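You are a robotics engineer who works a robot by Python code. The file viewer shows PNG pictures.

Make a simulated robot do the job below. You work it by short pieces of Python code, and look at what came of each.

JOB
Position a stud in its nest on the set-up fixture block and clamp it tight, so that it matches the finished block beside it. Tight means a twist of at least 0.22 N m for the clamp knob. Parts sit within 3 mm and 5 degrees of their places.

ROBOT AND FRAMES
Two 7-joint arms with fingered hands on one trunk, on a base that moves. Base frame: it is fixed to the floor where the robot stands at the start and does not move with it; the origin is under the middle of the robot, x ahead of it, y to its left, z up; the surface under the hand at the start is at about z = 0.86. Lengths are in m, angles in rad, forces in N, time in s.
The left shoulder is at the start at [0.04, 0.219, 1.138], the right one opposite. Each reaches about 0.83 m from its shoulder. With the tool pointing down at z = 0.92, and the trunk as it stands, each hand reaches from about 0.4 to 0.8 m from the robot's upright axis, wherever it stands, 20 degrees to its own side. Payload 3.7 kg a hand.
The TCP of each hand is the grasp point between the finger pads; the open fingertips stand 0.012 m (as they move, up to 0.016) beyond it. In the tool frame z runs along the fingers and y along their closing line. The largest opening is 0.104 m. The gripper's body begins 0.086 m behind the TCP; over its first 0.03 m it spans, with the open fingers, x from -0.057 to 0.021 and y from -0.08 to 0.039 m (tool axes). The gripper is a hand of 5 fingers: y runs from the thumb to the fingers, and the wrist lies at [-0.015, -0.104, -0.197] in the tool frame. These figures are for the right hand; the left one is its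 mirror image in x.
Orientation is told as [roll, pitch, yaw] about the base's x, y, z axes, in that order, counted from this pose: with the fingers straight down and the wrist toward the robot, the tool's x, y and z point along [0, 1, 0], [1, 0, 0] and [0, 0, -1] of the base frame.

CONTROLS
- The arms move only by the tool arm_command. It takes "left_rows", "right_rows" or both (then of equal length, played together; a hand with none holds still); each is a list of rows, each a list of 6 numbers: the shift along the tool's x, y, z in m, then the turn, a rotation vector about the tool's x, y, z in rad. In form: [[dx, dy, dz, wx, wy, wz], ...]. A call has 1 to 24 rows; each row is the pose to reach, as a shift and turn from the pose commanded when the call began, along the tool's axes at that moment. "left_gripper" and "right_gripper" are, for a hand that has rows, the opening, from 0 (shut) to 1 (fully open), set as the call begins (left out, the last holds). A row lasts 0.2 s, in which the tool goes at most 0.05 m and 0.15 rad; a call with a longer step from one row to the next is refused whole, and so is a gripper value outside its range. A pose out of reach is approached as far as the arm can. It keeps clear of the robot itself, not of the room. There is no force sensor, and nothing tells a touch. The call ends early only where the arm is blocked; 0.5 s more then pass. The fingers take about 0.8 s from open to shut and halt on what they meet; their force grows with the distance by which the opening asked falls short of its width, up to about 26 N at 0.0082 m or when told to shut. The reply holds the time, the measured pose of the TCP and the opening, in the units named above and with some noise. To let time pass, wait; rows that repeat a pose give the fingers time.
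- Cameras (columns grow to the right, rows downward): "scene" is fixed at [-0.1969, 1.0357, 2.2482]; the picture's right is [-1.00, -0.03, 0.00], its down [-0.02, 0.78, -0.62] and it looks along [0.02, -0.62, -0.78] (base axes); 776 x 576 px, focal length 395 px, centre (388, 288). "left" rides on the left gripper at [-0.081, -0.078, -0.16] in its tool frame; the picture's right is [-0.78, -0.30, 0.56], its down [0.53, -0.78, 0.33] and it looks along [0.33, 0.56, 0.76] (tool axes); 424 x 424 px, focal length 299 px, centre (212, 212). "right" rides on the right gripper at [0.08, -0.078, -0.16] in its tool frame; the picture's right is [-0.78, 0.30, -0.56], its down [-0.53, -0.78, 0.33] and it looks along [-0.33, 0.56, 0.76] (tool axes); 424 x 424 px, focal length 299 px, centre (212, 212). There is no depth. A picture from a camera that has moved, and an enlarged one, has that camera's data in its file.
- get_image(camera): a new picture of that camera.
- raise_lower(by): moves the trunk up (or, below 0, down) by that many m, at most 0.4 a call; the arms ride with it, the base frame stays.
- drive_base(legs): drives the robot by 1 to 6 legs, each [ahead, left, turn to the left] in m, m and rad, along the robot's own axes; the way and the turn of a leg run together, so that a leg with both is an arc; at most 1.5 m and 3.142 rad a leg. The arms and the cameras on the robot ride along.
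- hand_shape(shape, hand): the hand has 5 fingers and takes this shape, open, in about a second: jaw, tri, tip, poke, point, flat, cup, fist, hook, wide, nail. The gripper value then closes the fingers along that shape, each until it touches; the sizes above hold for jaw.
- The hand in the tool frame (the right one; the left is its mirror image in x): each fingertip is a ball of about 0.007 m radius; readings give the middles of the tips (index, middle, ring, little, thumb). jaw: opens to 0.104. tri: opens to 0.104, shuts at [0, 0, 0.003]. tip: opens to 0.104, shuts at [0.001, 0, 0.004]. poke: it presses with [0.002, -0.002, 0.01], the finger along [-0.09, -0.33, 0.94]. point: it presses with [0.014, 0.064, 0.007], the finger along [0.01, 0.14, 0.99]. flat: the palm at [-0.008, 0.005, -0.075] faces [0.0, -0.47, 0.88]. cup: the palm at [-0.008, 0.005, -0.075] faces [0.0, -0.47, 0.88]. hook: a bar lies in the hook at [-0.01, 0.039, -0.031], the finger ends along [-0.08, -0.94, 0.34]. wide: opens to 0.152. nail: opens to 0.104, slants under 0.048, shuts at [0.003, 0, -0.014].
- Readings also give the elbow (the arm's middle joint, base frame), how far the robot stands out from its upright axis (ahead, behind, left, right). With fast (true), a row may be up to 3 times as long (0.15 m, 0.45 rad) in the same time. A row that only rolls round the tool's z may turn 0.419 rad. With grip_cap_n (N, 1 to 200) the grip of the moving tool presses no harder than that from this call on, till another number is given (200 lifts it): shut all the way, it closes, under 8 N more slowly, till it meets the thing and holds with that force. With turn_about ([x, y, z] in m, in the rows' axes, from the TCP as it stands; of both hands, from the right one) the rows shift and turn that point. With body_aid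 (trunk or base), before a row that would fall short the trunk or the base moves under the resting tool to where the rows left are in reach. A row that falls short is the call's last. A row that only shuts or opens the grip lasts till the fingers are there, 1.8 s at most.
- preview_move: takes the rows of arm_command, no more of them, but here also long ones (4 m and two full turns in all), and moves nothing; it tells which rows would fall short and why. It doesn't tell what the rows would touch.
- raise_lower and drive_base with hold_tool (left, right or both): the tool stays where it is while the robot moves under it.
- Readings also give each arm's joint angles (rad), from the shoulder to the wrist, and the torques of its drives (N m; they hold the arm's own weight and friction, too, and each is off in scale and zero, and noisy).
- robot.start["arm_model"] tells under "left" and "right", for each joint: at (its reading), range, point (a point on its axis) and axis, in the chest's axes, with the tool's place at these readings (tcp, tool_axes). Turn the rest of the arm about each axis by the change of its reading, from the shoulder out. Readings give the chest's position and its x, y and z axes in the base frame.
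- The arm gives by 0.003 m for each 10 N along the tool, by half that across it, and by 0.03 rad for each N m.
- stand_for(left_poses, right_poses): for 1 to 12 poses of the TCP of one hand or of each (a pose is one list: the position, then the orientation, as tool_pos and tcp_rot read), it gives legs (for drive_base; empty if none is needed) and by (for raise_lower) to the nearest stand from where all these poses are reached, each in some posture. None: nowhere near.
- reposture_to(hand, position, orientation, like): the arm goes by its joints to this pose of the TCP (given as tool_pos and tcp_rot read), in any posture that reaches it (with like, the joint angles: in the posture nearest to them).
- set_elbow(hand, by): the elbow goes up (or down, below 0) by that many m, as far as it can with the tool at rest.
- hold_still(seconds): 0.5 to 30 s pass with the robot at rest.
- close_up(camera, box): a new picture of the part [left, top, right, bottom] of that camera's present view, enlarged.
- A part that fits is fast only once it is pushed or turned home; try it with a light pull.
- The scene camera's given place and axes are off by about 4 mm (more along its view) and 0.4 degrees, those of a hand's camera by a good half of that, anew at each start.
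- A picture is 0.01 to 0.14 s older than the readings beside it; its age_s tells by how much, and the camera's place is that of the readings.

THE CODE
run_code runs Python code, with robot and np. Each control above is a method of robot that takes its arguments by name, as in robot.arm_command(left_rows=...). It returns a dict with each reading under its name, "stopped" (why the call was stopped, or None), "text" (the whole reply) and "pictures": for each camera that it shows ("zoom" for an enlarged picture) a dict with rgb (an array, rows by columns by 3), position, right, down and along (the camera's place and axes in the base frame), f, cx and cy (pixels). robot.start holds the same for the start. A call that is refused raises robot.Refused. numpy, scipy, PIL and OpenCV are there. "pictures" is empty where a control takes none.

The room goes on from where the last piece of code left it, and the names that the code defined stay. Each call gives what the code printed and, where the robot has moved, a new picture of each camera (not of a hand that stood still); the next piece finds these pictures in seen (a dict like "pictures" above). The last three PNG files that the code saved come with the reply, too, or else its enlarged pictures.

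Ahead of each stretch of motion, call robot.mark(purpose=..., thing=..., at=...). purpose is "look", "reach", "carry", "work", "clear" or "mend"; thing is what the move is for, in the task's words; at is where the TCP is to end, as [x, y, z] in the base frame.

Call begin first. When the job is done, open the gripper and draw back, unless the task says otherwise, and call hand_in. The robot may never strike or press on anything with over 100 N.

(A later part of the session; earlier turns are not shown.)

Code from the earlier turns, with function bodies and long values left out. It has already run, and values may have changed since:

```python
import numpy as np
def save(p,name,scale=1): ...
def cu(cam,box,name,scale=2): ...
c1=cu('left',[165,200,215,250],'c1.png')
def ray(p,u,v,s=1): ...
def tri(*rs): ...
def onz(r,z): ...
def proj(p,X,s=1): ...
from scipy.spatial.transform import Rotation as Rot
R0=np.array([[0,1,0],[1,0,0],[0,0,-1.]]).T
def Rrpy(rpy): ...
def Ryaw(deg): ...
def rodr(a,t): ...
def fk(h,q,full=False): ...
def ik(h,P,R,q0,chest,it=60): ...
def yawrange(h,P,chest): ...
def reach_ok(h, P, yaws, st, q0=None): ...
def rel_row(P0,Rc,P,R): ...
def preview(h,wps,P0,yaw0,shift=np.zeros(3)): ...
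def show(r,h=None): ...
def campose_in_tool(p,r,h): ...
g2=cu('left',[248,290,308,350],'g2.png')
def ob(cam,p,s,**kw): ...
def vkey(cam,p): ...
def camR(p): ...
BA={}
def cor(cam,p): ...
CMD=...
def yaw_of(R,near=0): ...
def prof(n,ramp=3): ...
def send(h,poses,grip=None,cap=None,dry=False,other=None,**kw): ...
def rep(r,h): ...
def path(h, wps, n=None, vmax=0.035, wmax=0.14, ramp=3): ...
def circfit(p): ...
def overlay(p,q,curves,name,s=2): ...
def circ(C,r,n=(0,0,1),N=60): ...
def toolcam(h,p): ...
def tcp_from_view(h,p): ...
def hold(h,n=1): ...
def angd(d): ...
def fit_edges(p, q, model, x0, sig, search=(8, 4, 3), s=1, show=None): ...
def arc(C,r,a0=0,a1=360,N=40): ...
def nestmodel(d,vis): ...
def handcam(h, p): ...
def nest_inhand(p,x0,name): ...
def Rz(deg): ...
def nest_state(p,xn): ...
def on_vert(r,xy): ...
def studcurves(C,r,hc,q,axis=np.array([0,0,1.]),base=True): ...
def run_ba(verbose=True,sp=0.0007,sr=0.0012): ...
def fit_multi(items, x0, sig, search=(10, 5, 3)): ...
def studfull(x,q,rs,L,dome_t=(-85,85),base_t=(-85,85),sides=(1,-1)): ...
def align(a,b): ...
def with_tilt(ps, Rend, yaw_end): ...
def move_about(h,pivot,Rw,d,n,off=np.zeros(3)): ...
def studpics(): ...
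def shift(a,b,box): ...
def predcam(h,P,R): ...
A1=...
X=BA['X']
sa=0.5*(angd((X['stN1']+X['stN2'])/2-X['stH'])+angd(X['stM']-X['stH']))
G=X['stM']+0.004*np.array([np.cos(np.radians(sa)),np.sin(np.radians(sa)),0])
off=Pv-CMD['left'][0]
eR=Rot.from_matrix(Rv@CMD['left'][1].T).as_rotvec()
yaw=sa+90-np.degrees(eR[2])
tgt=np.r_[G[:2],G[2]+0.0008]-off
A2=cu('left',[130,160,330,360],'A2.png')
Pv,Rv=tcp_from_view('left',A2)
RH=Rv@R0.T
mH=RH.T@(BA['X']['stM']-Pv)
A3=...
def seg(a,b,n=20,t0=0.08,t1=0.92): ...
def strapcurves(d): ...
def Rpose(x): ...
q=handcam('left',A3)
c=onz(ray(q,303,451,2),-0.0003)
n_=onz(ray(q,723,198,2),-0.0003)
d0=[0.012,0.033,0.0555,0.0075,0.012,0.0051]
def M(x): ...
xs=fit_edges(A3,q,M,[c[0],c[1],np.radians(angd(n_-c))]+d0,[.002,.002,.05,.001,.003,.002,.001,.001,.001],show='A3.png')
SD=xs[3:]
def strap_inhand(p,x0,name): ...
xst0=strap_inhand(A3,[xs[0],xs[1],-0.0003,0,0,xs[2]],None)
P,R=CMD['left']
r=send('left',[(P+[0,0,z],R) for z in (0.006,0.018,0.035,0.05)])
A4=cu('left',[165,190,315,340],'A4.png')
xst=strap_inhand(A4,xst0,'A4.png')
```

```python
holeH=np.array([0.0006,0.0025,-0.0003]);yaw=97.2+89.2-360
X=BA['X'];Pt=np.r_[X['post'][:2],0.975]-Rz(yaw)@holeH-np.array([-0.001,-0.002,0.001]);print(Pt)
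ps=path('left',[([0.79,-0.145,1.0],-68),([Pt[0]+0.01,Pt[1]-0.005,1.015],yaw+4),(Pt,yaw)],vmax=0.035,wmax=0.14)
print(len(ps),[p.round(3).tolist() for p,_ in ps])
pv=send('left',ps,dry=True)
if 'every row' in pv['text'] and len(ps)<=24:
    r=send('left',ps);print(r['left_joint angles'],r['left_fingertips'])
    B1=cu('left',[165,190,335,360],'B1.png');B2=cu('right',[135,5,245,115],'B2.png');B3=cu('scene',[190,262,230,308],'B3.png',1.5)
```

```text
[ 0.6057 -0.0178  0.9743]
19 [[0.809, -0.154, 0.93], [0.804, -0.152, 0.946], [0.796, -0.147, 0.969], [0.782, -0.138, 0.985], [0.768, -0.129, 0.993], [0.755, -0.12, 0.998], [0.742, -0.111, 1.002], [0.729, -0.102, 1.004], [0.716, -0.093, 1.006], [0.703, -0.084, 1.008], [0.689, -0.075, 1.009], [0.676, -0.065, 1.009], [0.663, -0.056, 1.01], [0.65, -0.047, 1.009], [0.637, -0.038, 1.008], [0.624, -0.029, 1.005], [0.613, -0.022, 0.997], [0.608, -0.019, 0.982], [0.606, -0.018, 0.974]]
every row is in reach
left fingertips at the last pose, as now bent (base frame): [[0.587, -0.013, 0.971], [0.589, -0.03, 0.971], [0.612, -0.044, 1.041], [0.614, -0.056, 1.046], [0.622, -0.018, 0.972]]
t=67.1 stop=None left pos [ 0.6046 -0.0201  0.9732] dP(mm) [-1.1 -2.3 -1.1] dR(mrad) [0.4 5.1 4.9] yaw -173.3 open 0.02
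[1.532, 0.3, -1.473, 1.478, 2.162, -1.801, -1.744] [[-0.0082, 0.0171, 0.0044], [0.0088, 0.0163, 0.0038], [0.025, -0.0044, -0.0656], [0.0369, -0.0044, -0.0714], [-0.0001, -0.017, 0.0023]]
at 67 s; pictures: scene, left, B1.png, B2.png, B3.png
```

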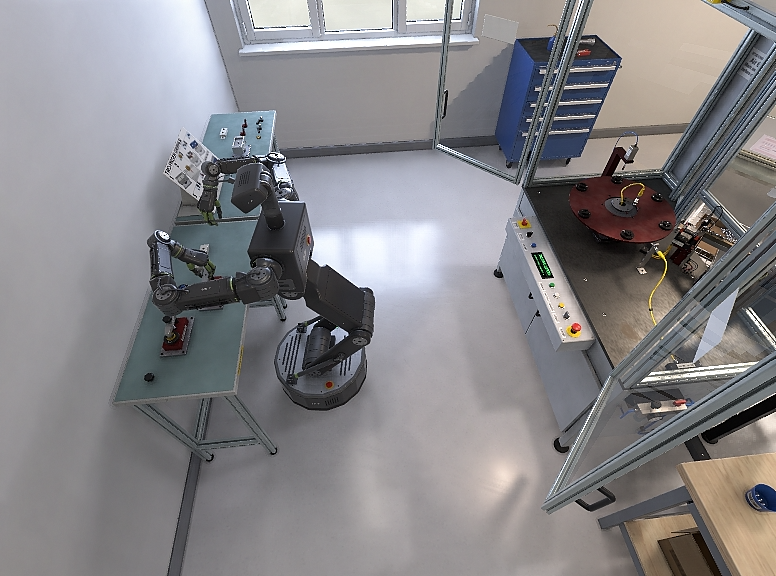

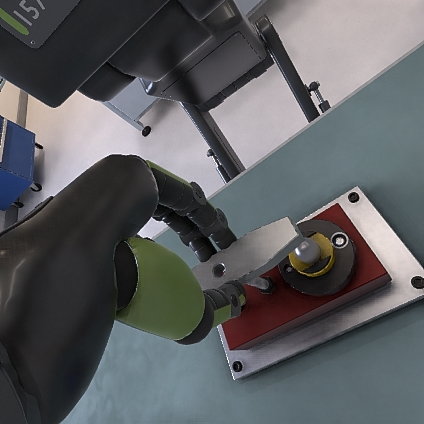

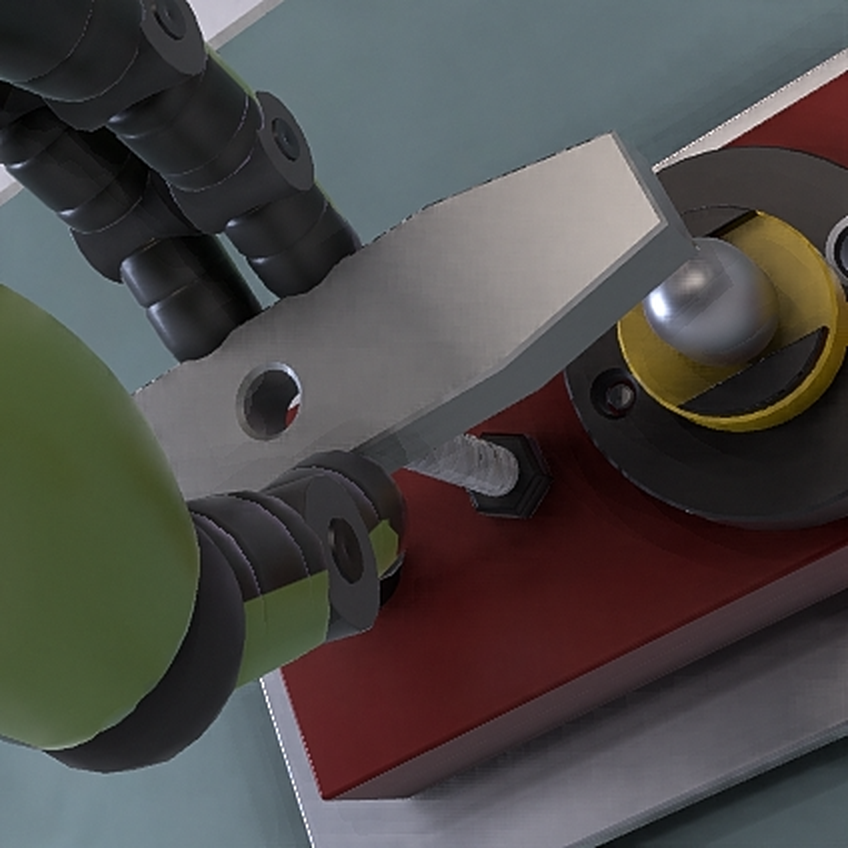

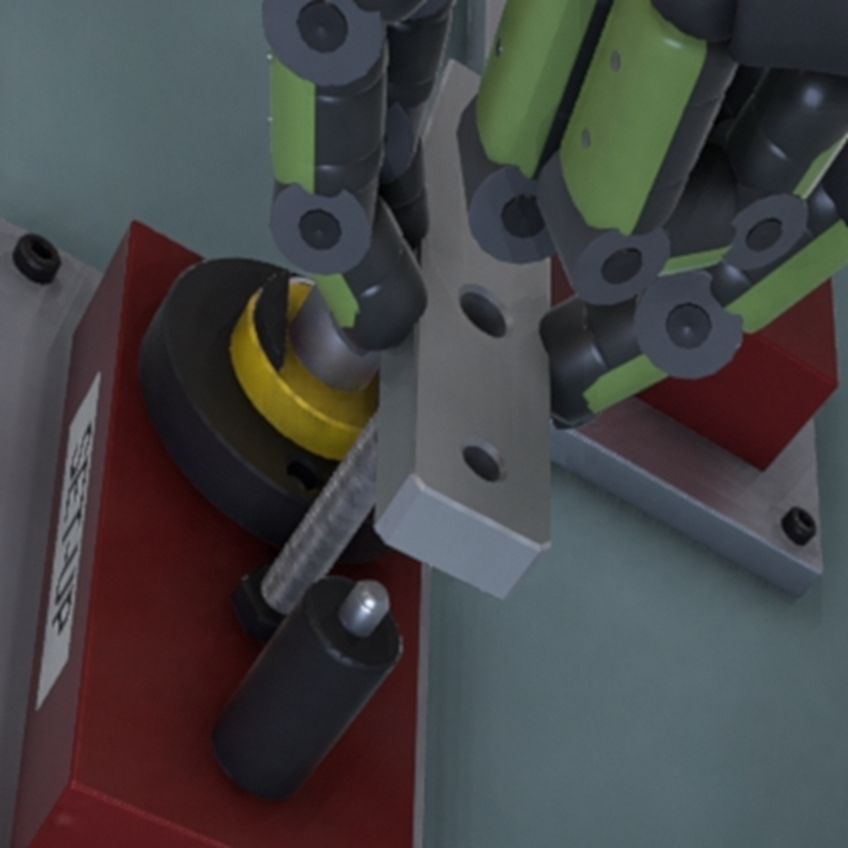

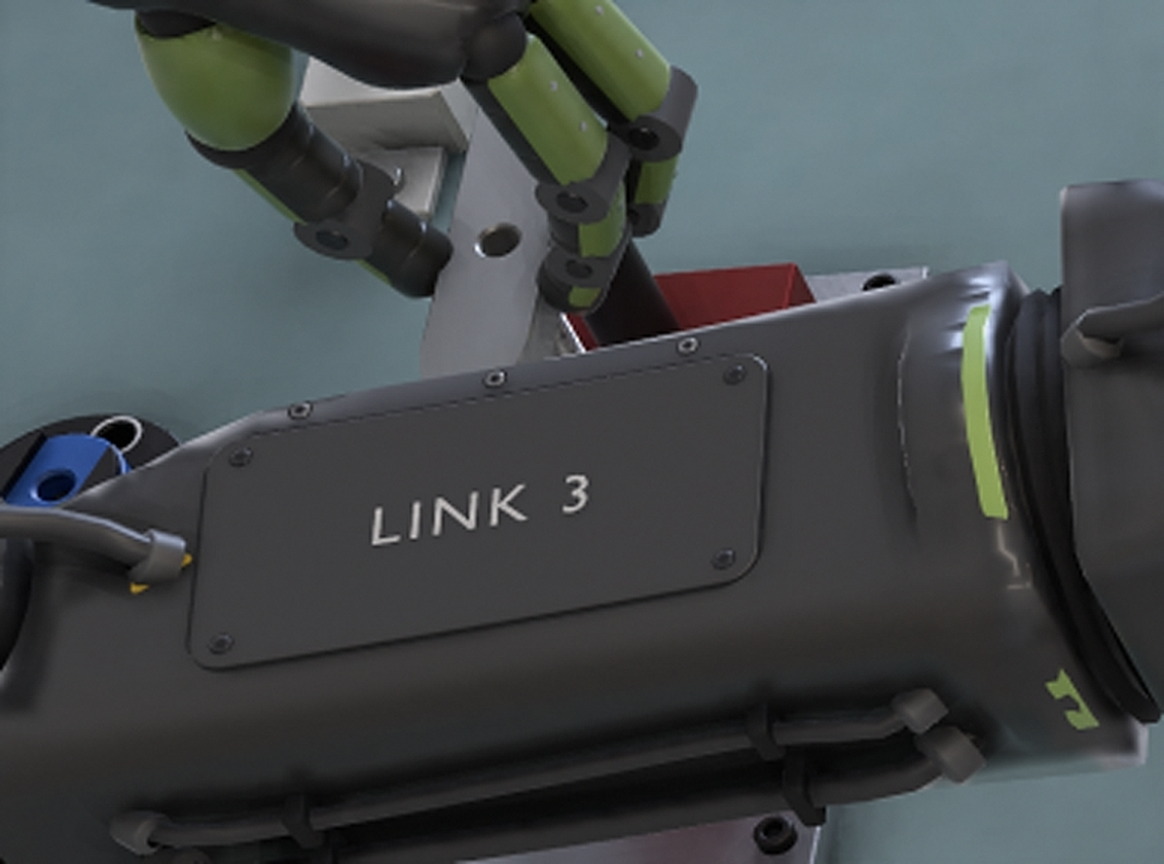

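```python
B4=cu('left',[290,170,424,304],'B4.png')
q=cor('left',B4);print([(n,proj(q,BA['X'][n],2).round()) for n in ('pinB','NR','bFL','bNL','sNL','sFL')])
```

```text
[('pinB', array([330., 441.])), ('NR', array([326., 434.])), ('bFL', array([632., 642.])), ('bNL', array([312., 200.])), ('sNL', array([411., 160.])), ('sFL', array([830., 706.]))]
at 67 s; pictures: B4.png
```

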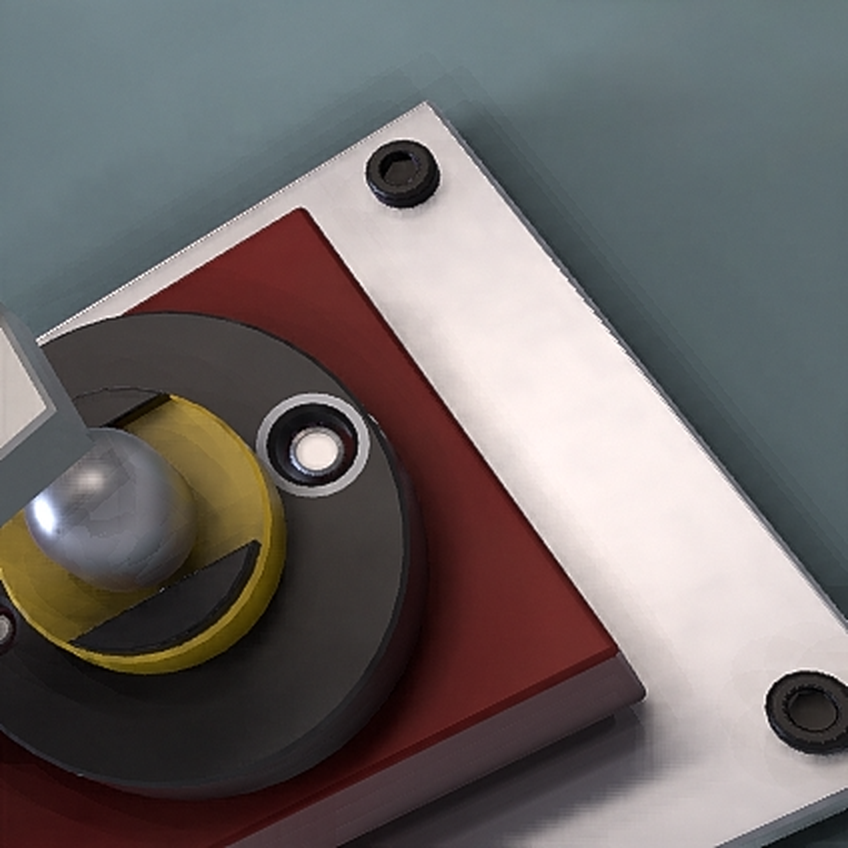

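```python
ob('left',B4,2,pinB=(316,451),NR=(313,444),bFL=(617,652),bNL=(301,208),sNL=(400,169),sFL=(812,710))
ob('left',B1,2,pinS=(620,394),bFR=(323,798),hM=(269,400),hN=(611,133))
ob('right',B2,2,heel=(371,592),bNL=(135,221),bNR=(74,783),sNL=(38,253),msFR=(803,523),hM=(486,311),hN=(452,61))
ob('scene',B3,1.5,hM=(497,240))
run_ba(verbose=['post','heel','hM','hN','pinB','pinS'])
X=BA['X']
hH=onz(ray(cor('right',B2),483,461,2),X['hM'][2]);print('heel hole (level assumed)',hH,np.linalg.norm(hH-X['hM']),angd(X['hM']-hH))
print('mid-post',X['hM']-X['post'],'heel',hH-X['heel'],angd(X['post']-X['heel']))
xst1=strap_inhand(B1,xst,'B1.png');print(xst1,np.degrees(xst1[3:]))
Pv,Rv=tcp_from_view('left',B1);RH=Rv@R0.T;print(Pv,Pv-CMD['left'][0],'hole by hand',Pv+RH@holeH,'yaw',yaw_of(Rv,-173))
def strapB(d):
    w,xt,xn_,wn,th,rh=d;c=0.0006;h=-0.0415
    return [seg([h+0.002,w,-c],[-0.012,w,-c]),seg([h+0.002,w,-th],[-0.016,w,-th]),seg([h+0.002,-w,-c],[-0.012,-w,-c]),seg([h,w-0.002,-th],[h,-w+0.002,-th]),seg([h,w-0.002,-c],[h,-w+0.002,-c]),arc([0,0,0],0.005,N=30),arc([-0.0319,0,0],0.0039,N=30)]
qa,qb=cor('left',B1),cor('right',B2)
def strap_world(pa,qa,pb,qb,x0):
    ma=lambda x:[k@Rpose(x).T+x[:3] for k in (strapcurves(SD)[:8]+[arc([0,0,0],0.005,N=30)])]
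    mb=lambda x:[k@Rpose(x).T+x[:3] for k in strapB(SD)]
    return fit_multi([(pa,qa,ma,'B1.png'),(pb,qb,mb,'B2.png')],x0,[.002]*3+[.05]*3,search=(6,4,3))
xw=strap_world(B1,qa,B2,qb,np.r_[X['hM'],0,0,np.radians(97.2)]);print(xw,np.degrees(xw[3:]))
```

```text
rms px 0.93 tips mm [-1.1 -0.2  0.2 -0.4  0.3  0.3 -0.5  0.5 -0.3  0.3]
  outlier right rkA 145 343 [ 4.8 -5.4]
left [-0.0024 -0.      0.0022  0.0015 -0.0056  0.0005]
right [ 0.0002  0.0011  0.0008 -0.0044 -0.0007  0.0003]
post [ 0.6044 -0.0225  0.957 ] [0.0003 0.0003 0.0008]
heel [ 0.6083 -0.0541  0.9431] [0.0003 0.0003 0.0008]
hM [ 0.6058 -0.0231  0.9747] [0.0004 0.0004 0.0008]
hN [0.5923 0.0297 0.9739] [0.0004 0.0004 0.0008]
pinB [0.5962 0.0442 0.9092] [0.0003 0.0003 0.0008]
pinS [0.6013 0.0016 0.9093] [0.0003 0.0003 0.0008]
heel hole (level assumed) [ 0.6098 -0.055   0.9747] 0.03213086026328424 97.1716626240442
mid-post [ 0.0014 -0.0006  0.0177] heel [ 0.0015 -0.0009  0.0316] 97.06088521551884
edge fit med px 0.26 n 180
[ 0.0003  0.0022 -0.0001  0.0172  0.0014 -1.5482] [  0.9849   0.0811 -88.7039]
[ 0.6056 -0.0212  0.9737] [-0.0001 -0.0035 -0.0006] hole by hand [ 0.6053 -0.0238  0.9734] yaw -173.47882650356783
[ 0.6059 -0.0235  0.9735 -0.0232  0.0017  1.7193] [-1.3315  0.0963 98.5074]
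at 67 s; pictures: B1.png, B2.png
```

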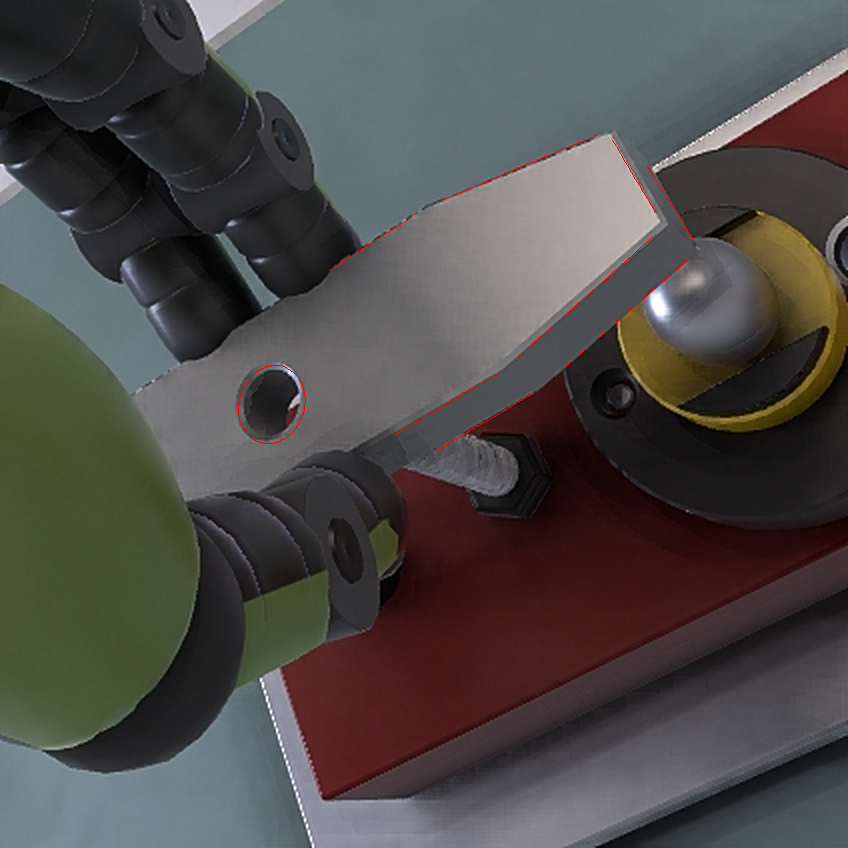

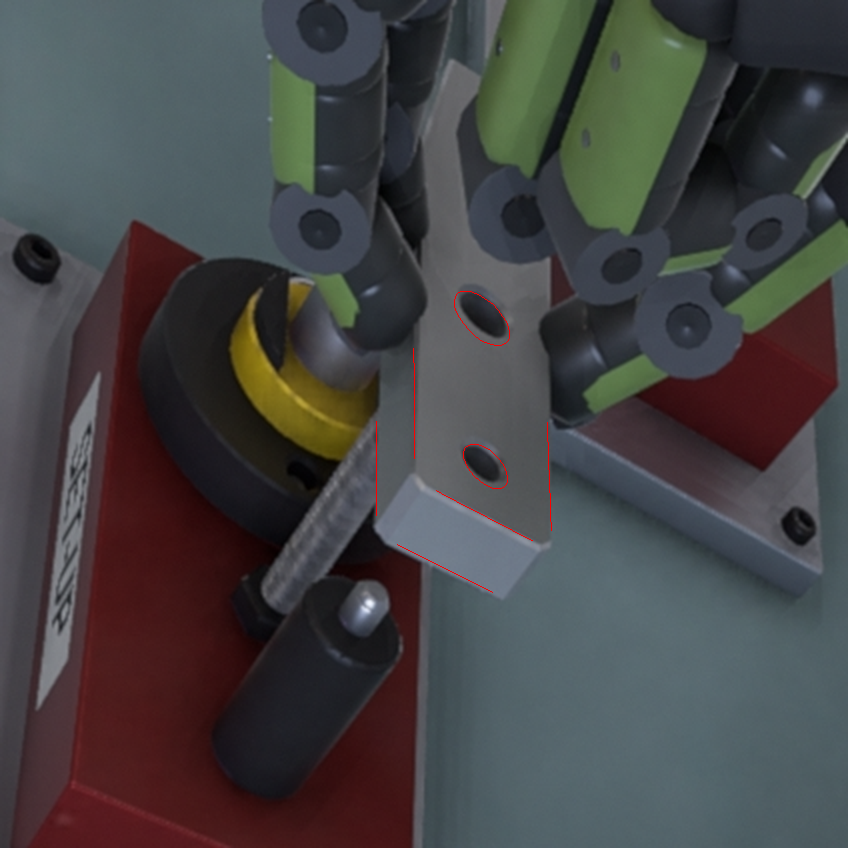

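```python
P,R=CMD['left'];d=np.array([-0.0014,0.0007,0])
r=send('left',[(P+d+[0,0,-z],R) for z in (0.002,0.0045,0.007,0.0095,0.012)]);print(r['left_joint torques'],r['left_fingertips'])
def strappics(): return cu('left',[165,190,335,360],'B1.png'),cu('right',[135,5,245,115],'B2.png')
C1,C2=strappics()
print('hole shift',shift(B1,C1,[105,170,165,232]),'nose shift',shift(B1,C1,[270,60,340,130]))
```

```text
t=68.3 stop=None left pos [ 0.6035 -0.0187  0.9626] dP(mm) [-0.8 -1.6  0.3] dR(mrad) [-0.6  5.   4.9] yaw -173.3 open 0.02
[17.08, 0.94, 5.04, 0.44, 0.38, -0.34, 0.06] [[-0.0082, 0.0171, 0.0044], [0.0088, 0.0163, 0.0038], [0.025, -0.0044, -0.0656], [0.0369, -0.0044, -0.0714], [-0.0001, -0.017, 0.0023]]
hole shift (array([-1,  0]), 0.9189730882644653) nose shift (array([1, 2]), 0.8954397439956665)
at 68 s; pictures: scene, left, B1.png, B2.png
```

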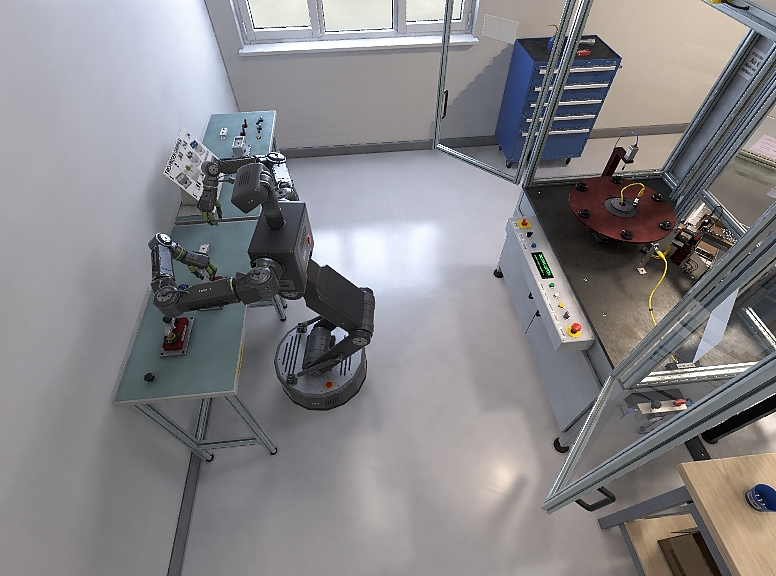

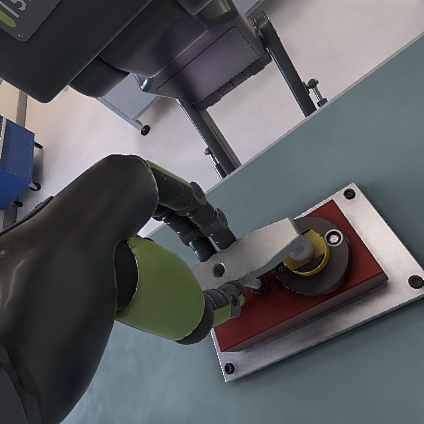

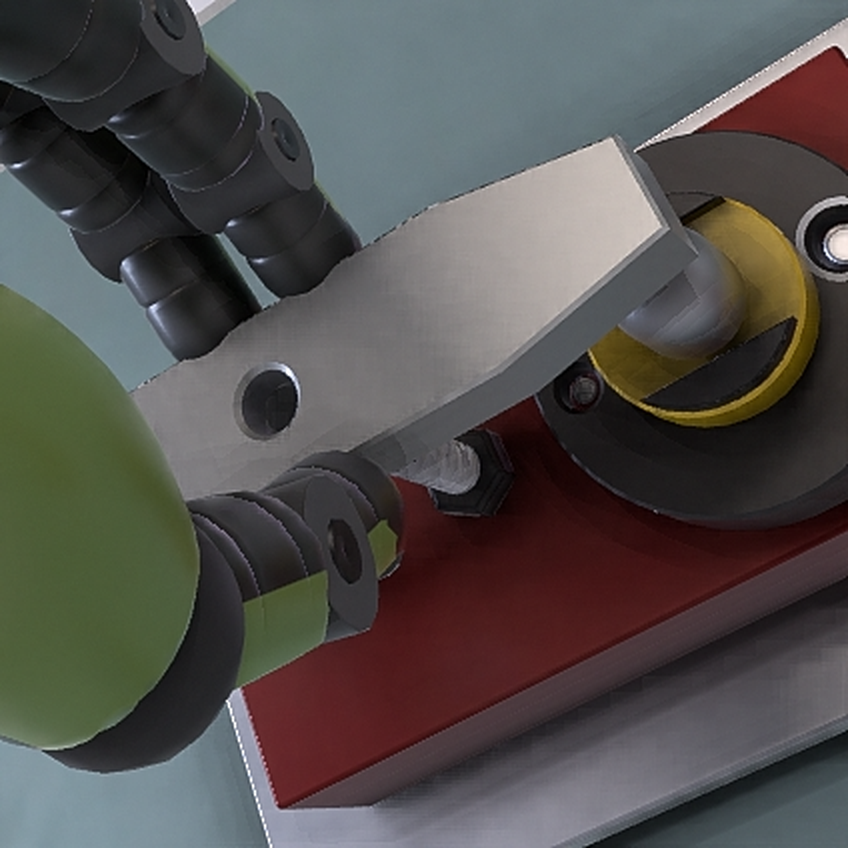

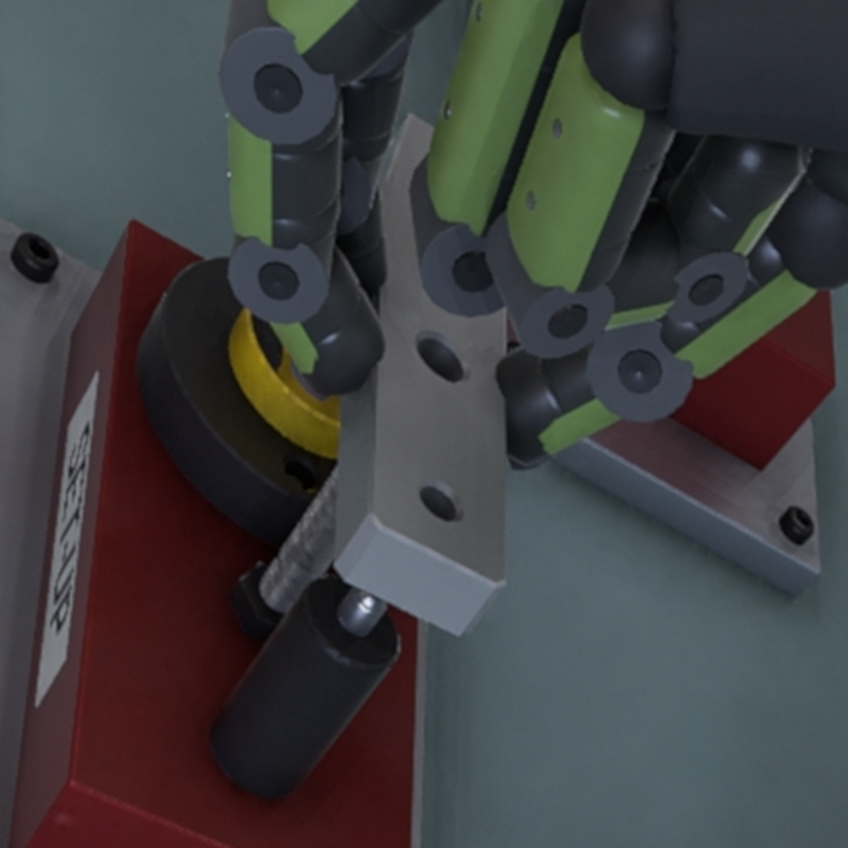

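```python
ob('left',C1,2,pinS=(584,387),bFR=(279,806),bNL=(834,46),h2M=(267,400),h2N=(613,137))
ob('right',C2,2,bNL=(132,220),bNR=(73,783),sNL=(36,252),msFR=(800,522),h2M=(442,356),h2N=(411,115))
run_ba(verbose=['post','heel','h2M','h2N'])
X=BA['X'];slope=(X['h2N'][2]-X['h2M'][2])/0.055
hH=onz(ray(cor('right',C2),440,501,2),X['h2M'][2]-0.032*slope);print('slope',slope,'mid',X['h2M']-X['post'],'heel',hH-X['heel'],np.linalg.norm(hH-X['h2M']),angd(X['h2M']-hH))
```

```text
rms px 0.92 tips mm [-1.  -0.1  0.4 -0.3  0.4  0.2 -0.5  0.4 -0.2  0.3]
  outlier right rkA 145 343 [ 4.7 -5.4]
left [-0.0025  0.0001  0.0023  0.0013 -0.0056  0.0006]
right [ 0.0001  0.0009  0.0009 -0.0048 -0.001   0.0004]
post [ 0.6044 -0.0223  0.957 ] [0.0003 0.0003 0.0008]
heel [ 0.6083 -0.0539  0.9431] [0.0003 0.0003 0.0008]
h2M [ 0.6048 -0.0214  0.9631] [0.0004 0.0005 0.0008]
h2N [0.5916 0.0315 0.9615] [0.0004 0.0004 0.0008]
slope -0.028796784341905187 mid [0.0004 0.0008 0.0061] heel [0.0004 0.0003 0.0209] 0.032416168229063735 97.00451363463725
at 68 s; pictures: none, as the robot has not moved
```

```python
a=np.radians(97.2);side=np.array([np.sin(a),-np.cos(a),0])  # positive turn about it lifts the nose
Rw=Rot.from_rotvec(side*np.radians(0.9)).as_matrix();print(Rw@np.array([np.cos(a),np.sin(a),0]))
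ps=move_about('left',X['h2M']-[0,0,0.006],Rw,[-0.0003,-0.0004,-0.006],2,np.array([0,-0.003,0]))
P,R=ps[-1];ps+=[(P+[0,0,-z],R) for z in (0.003,0.006,0.0085)]
r=send('left',ps);print(r['left_joint torques'],r['left_fingertips'])
D1,D2=strappics()
print('nose shift',shift(C1,D1,[270,60,340,130]))
```

```text
[-0.1253  0.992   0.0157]
t=69.6 stop=None left pos [ 0.6034 -0.0194  0.9488] dP(mm) [-0.6 -1.9  1. ] dR(mrad) [-5.   2.2  3.9] yaw -173.4 open 0.02
[17.02, -0.54, 5.21, 0.49, 0.61, -0.1, 0.03] [[-0.0082, 0.0171, 0.0044], [0.0088, 0.0163, 0.0038], [0.025, -0.0044, -0.0656], [0.0369, -0.0044, -0.0714], [-0.0001, -0.017, 0.0023]]
nose shift (array([ 0, -1]), 0.9170674681663513)
at 70 s; pictures: scene, left, B1.png, B2.png
```

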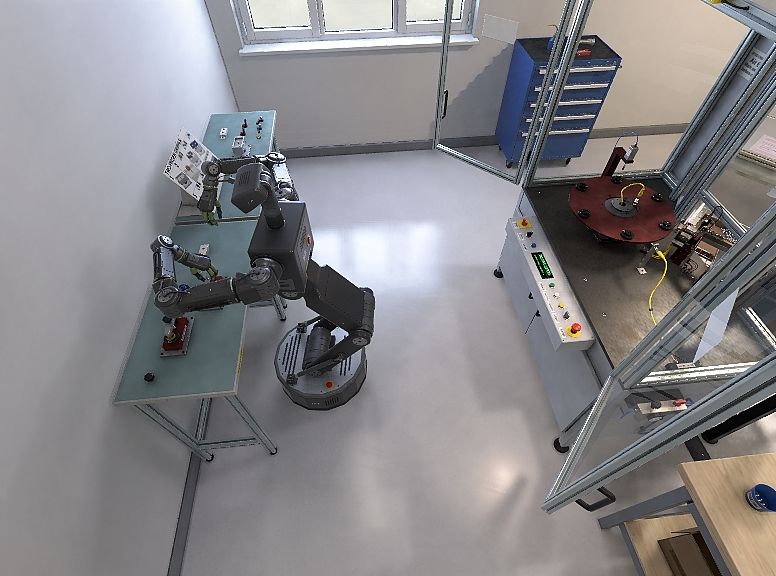

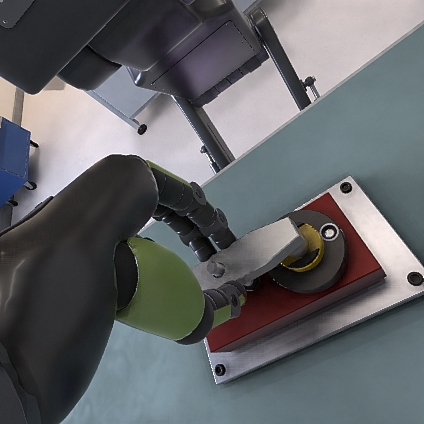

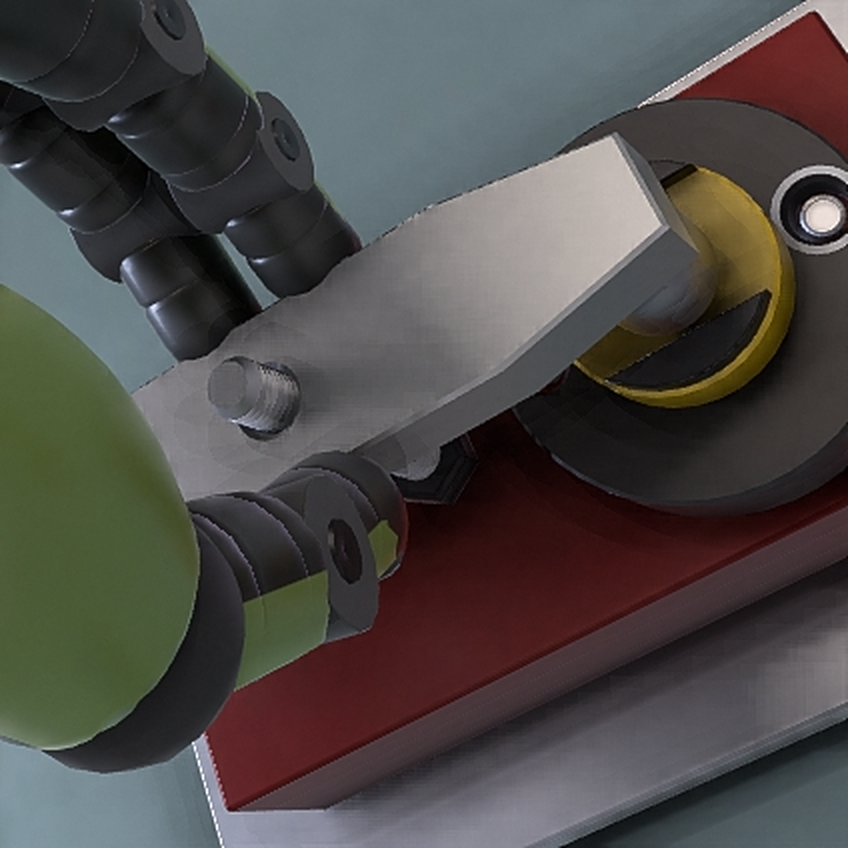

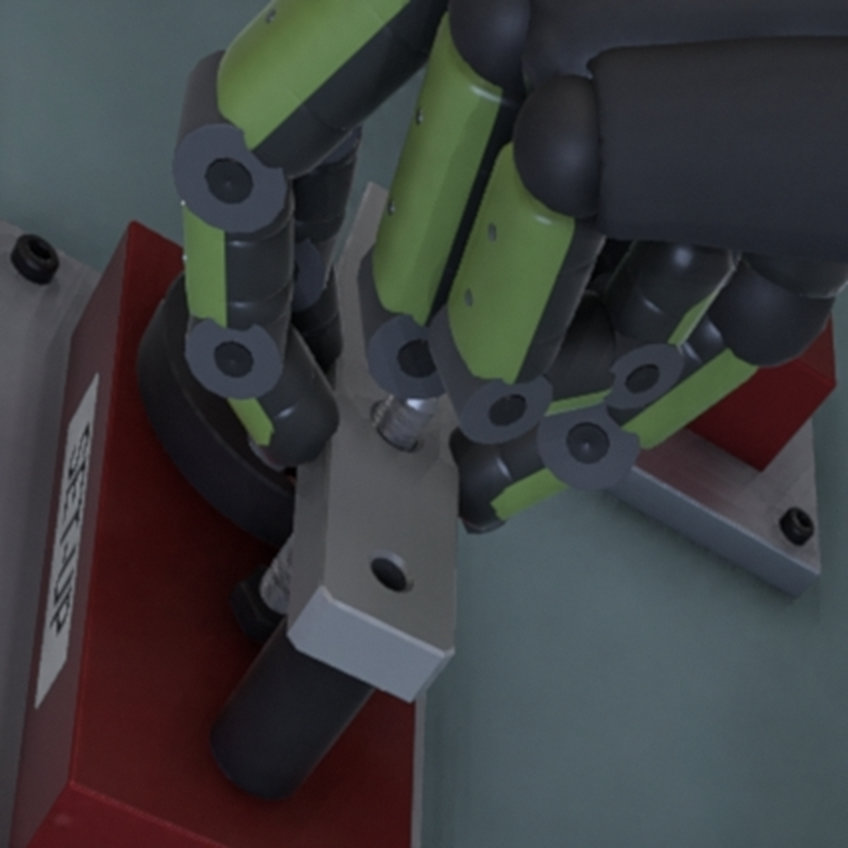

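```python
def star(r0,a,ph,z,t0=0,t1=360,N=120):
    t=np.radians(np.linspace(t0,t1,N));r=r0+a*np.cos(7*(t-ph));return np.c_[r*np.cos(t),r*np.sin(t),0*t+z]
# master knob, seen large in g2: top face outline, and shoulder outline
qa=cor('left',g2);K=BA['X']['mK'];print(K)
pts=np.array([onz(ray(qa,u,v,2),K[2]-0.002) for u,v in [(432,3),(300,100),(287,250),(400,385),(555,373),(637,215),(583,58)]])-K
print(np.linalg.norm(pts[:,:2],axis=1),[round(angd(p)%51.43,1) for p in pts])
qa=cor('left',c1);K=BA['X']['kT'];print(K)
pts=np.array([onz(ray(qa,u,v,2),K[2]-0.002) for u,v in [(255,445),(322,505),(408,467),(459,355),(263,350)]])-K
print(np.linalg.norm(pts[:,:2],axis=1),[round(angd(p)%51.43,1) for p in pts])
E1=cu('scene',[140,366,160,388],'E1.png',1.2)
qb=cor('scene',E1)
overlay(E1,qb,[(star(0.0162,0.0011,np.radians(np.mean([angd(p)%51.43 for p in pts])),-0.002)+K,'red')],'E1.png')
```

```text
[0.6872 0.1988 0.9775]
[0.0176 0.0174 0.017  0.0167 0.0167 0.0166 0.0174] [np.float64(32.4), np.float64(33.8), np.float64(28.0), np.float64(31.8), np.float64(31.7), np.float64(35.7), np.float64(33.1)]
[0.7208 0.4016 0.8882]
[0.0168 0.0163 0.0162 0.0166 0.0173] [np.float64(35.3), np.float64(40.1), np.float64(39.0), np.float64(43.3), np.float64(42.0)]
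at 70 s; pictures: E1.png
```

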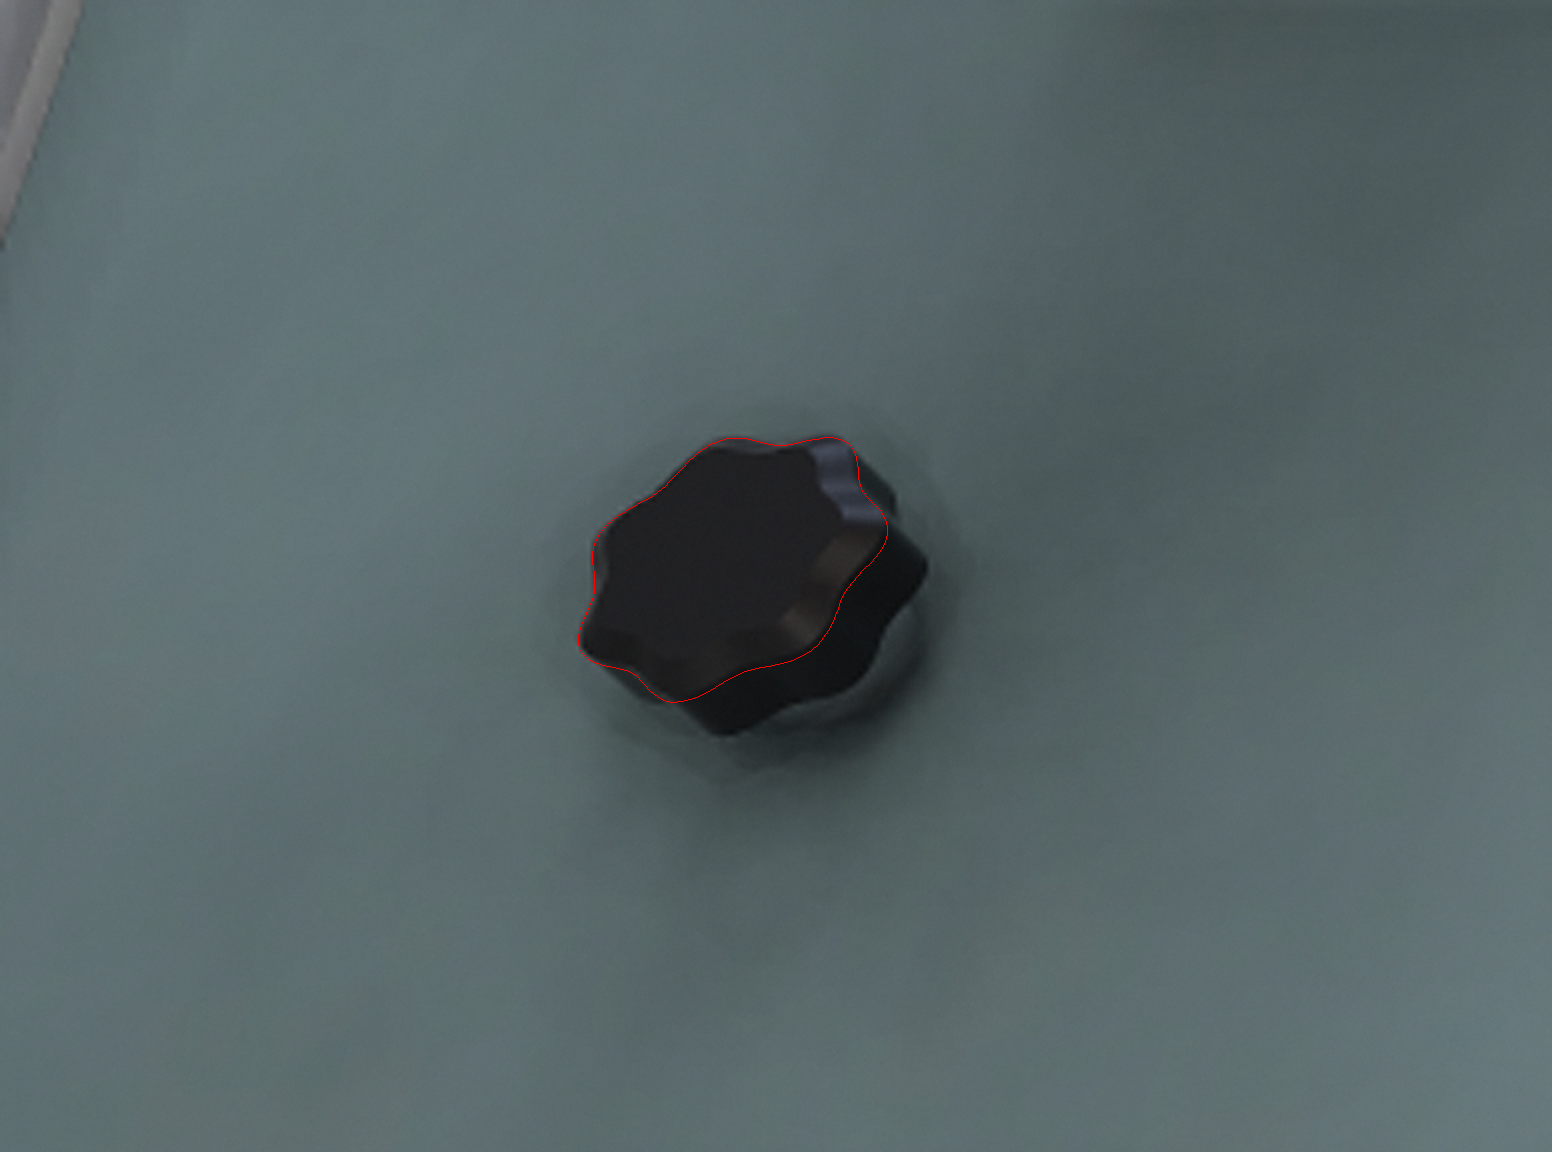

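```python
robot.mark(purpose='clear',thing='clamp strap',at=[0.604,-0.019,1.0])
r=send('left',hold('left'),grip=0.54)
P=CMD['left'][0]
r=send('left',path('left',[([P[0],P[1],1.0],-173.6)],vmax=0.03,ramp=1))
F1=cu('left',[200,200,360,360],'F1.png');F2=cu('right',[135,5,245,115],'F2.png')
K=BA['X']['kT']
robot.mark(purpose='reach',thing='clamp knob',at=[float(K[0]),float(K[1]),0.883])
ps=path('left',[([0.64,0.08,1.045],-132),([0.715,0.36,1.04],-35),([K[0]+0.001,K[1]+0.002,0.93],-11.5)],vmax=0.04,wmax=0.147)
print(len(ps),[p.round(3).tolist() for p,_ in ps])
pv=send('left',ps[:24],dry=True)
```

```text
t=71.1 stop=None left pos [ 0.6034 -0.0194  0.9491] dP(mm) [-0.6 -1.9  1.3] dR(mrad) [-5.   2.2  3.9] yaw -173.4 open 0.0555
t=72.0 stop=None left pos [ 0.6027 -0.0193  1.0019] dP(mm) [-1.3 -1.8  1.9] dR(mrad) [2.4 5.3 5.9] yaw -173.3 open 0.0558
23 [[0.606, -0.013, 1.002], [0.609, -0.003, 1.007], [0.615, 0.011, 1.013], [0.622, 0.03, 1.022], [0.628, 0.05, 1.029], [0.635, 0.071, 1.034], [0.642, 0.093, 1.038], [0.648, 0.115, 1.04], [0.655, 0.137, 1.041], [0.661, 0.16, 1.042], [0.668, 0.183, 1.043], [0.674, 0.207, 1.043], [0.68, 0.23, 1.042], [0.686, 0.253, 1.041], [0.692, 0.276, 1.039], [0.698, 0.299, 1.035], [0.704, 0.322, 1.03], [0.71, 0.343, 1.022], [0.714, 0.364, 1.007], [0.718, 0.382, 0.982], [0.72, 0.393, 0.957], [0.721, 0.4, 0.939], [0.722, 0.404, 0.93]]
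every row is in reach
left fingertips at the last pose, as now bent (base frame): [[0.753, 0.386, 0.926], [0.757, 0.404, 0.926], [0.719, 0.428, 0.985], [0.72, 0.439, 0.992], [0.685, 0.409, 0.927]]
at 72 s; pictures: scene, left, F1.png, F2.png
```

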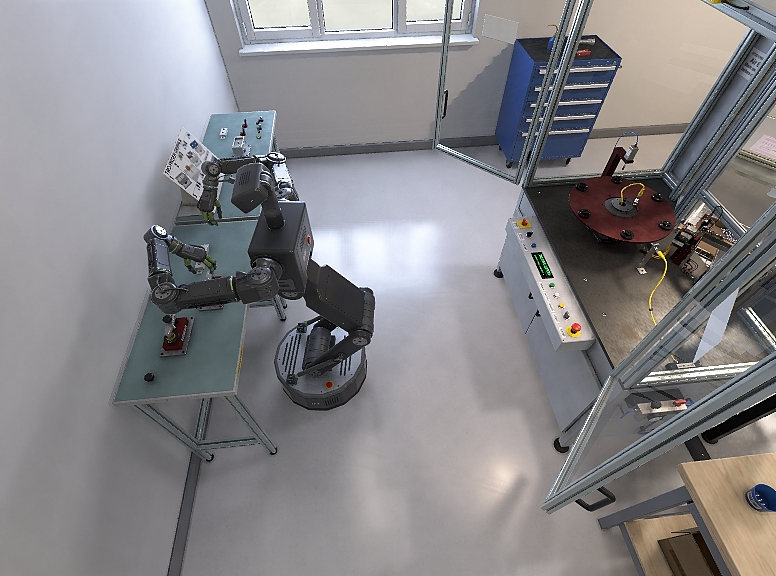

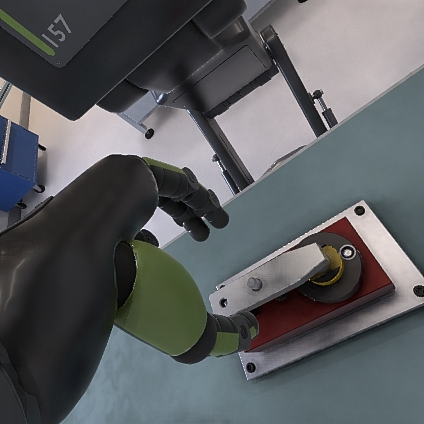

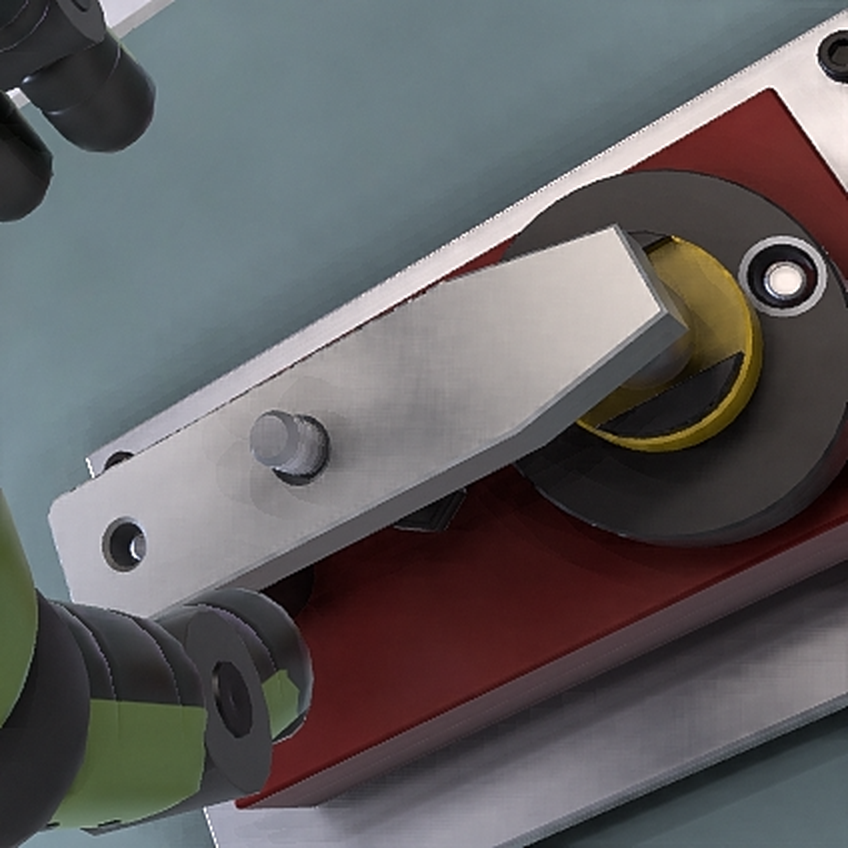

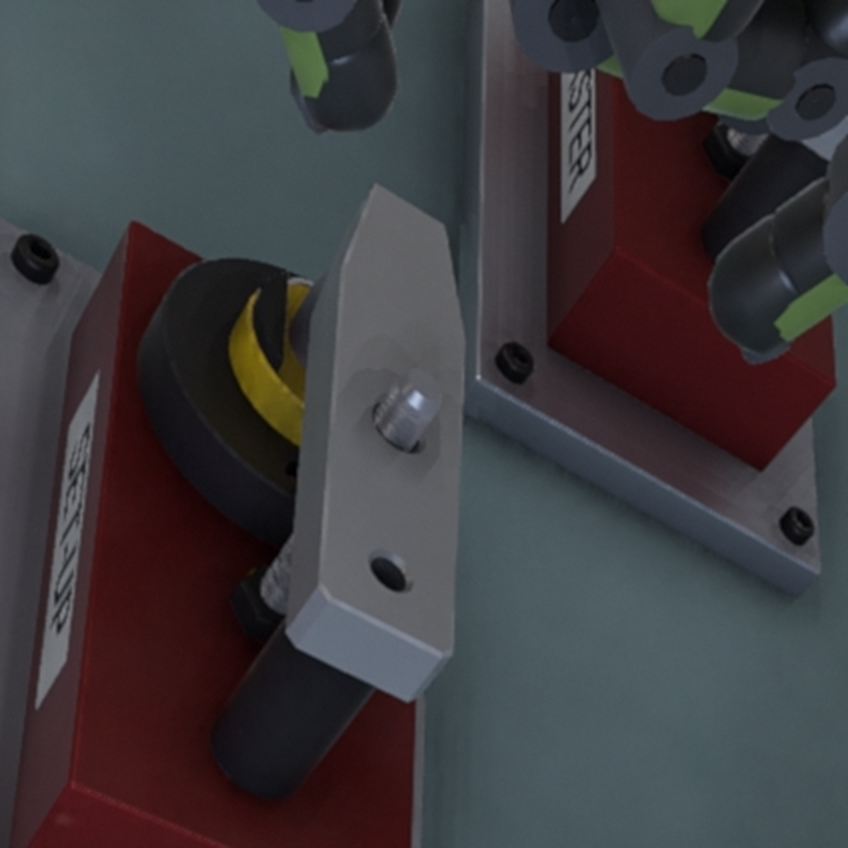

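```python
ob('left',F1,2,post=(272,438),pinB=(785,279),NR=(783,275),bNL=(771,88),bFR=(238,805),fH=(125,545),fN1=(614,226),fN2=(665,311))
ob('right',F2,2,post=(422,386),bNL=(133,221),bNR=(73,784),sNL=(36,253),msFR=(800,522),msNR=(517,358),fH=(390,572),fN1=(375,184),fN2=(443,225))
r=send('left',ps);print(r['left_joint angles'],r['left_fingertips'])
G1=cu('left',[190,220,300,330],'G1.png')
run_ba(verbose=['post','fH','fN1','fN2','mH','mN1','mN2','kT'])
```

```text
t=77.6 stop=None left pos [0.7199 0.4045 0.9294] dP(mm) [-1.9  0.9 -0.6] dR(mrad) [-1.   5.3 -2.3] yaw -11.6 open 0.0558
[1.306, 1.442, -1.375, 1.641, 1.534, -0.862, 0.0] [[-0.0091, 0.0352, 0.0039], [0.0091, 0.0348, 0.0038], [0.0247, -0.0075, -0.055], [0.0356, -0.0082, -0.0613], [-0.0001, -0.0364, 0.0021]]
rms px 0.91 tips mm [-0.9 -0.1  0.5 -0.2  0.4  0.3 -0.4  0.4 -0.1  0.4]
  outlier right rkA 145 343 [ 4.7 -5.4]
left [-0.0025 -0.0001  0.0025  0.0008 -0.0057  0.0007]
right [ 0.      0.0009  0.0011 -0.0051 -0.0012  0.0005]
post [ 0.6045 -0.0222  0.9569] [0.0002 0.0003 0.0007]
fH [ 0.6088 -0.054   0.9483] [0.0004 0.0005 0.0008]
fN1 [0.5924 0.031  0.9479] [0.0004 0.0004 0.0008]
fN2 [0.6058 0.0327 0.9479] [0.0004 0.0004 0.0008]
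mH [0.692  0.1674 0.9481] [0.0004 0.0004 0.0008]
mN1 [0.6879 0.2541 0.9476] [0.0004 0.0004 0.0008]
mN2 [0.6742 0.2524 0.9476] [0.0004 0.0004 0.0009]
kT [0.7208 0.4016 0.8882] [0.0008 0.0006 0.0012]
at 78 s; pictures: scene, left, G1.png
```

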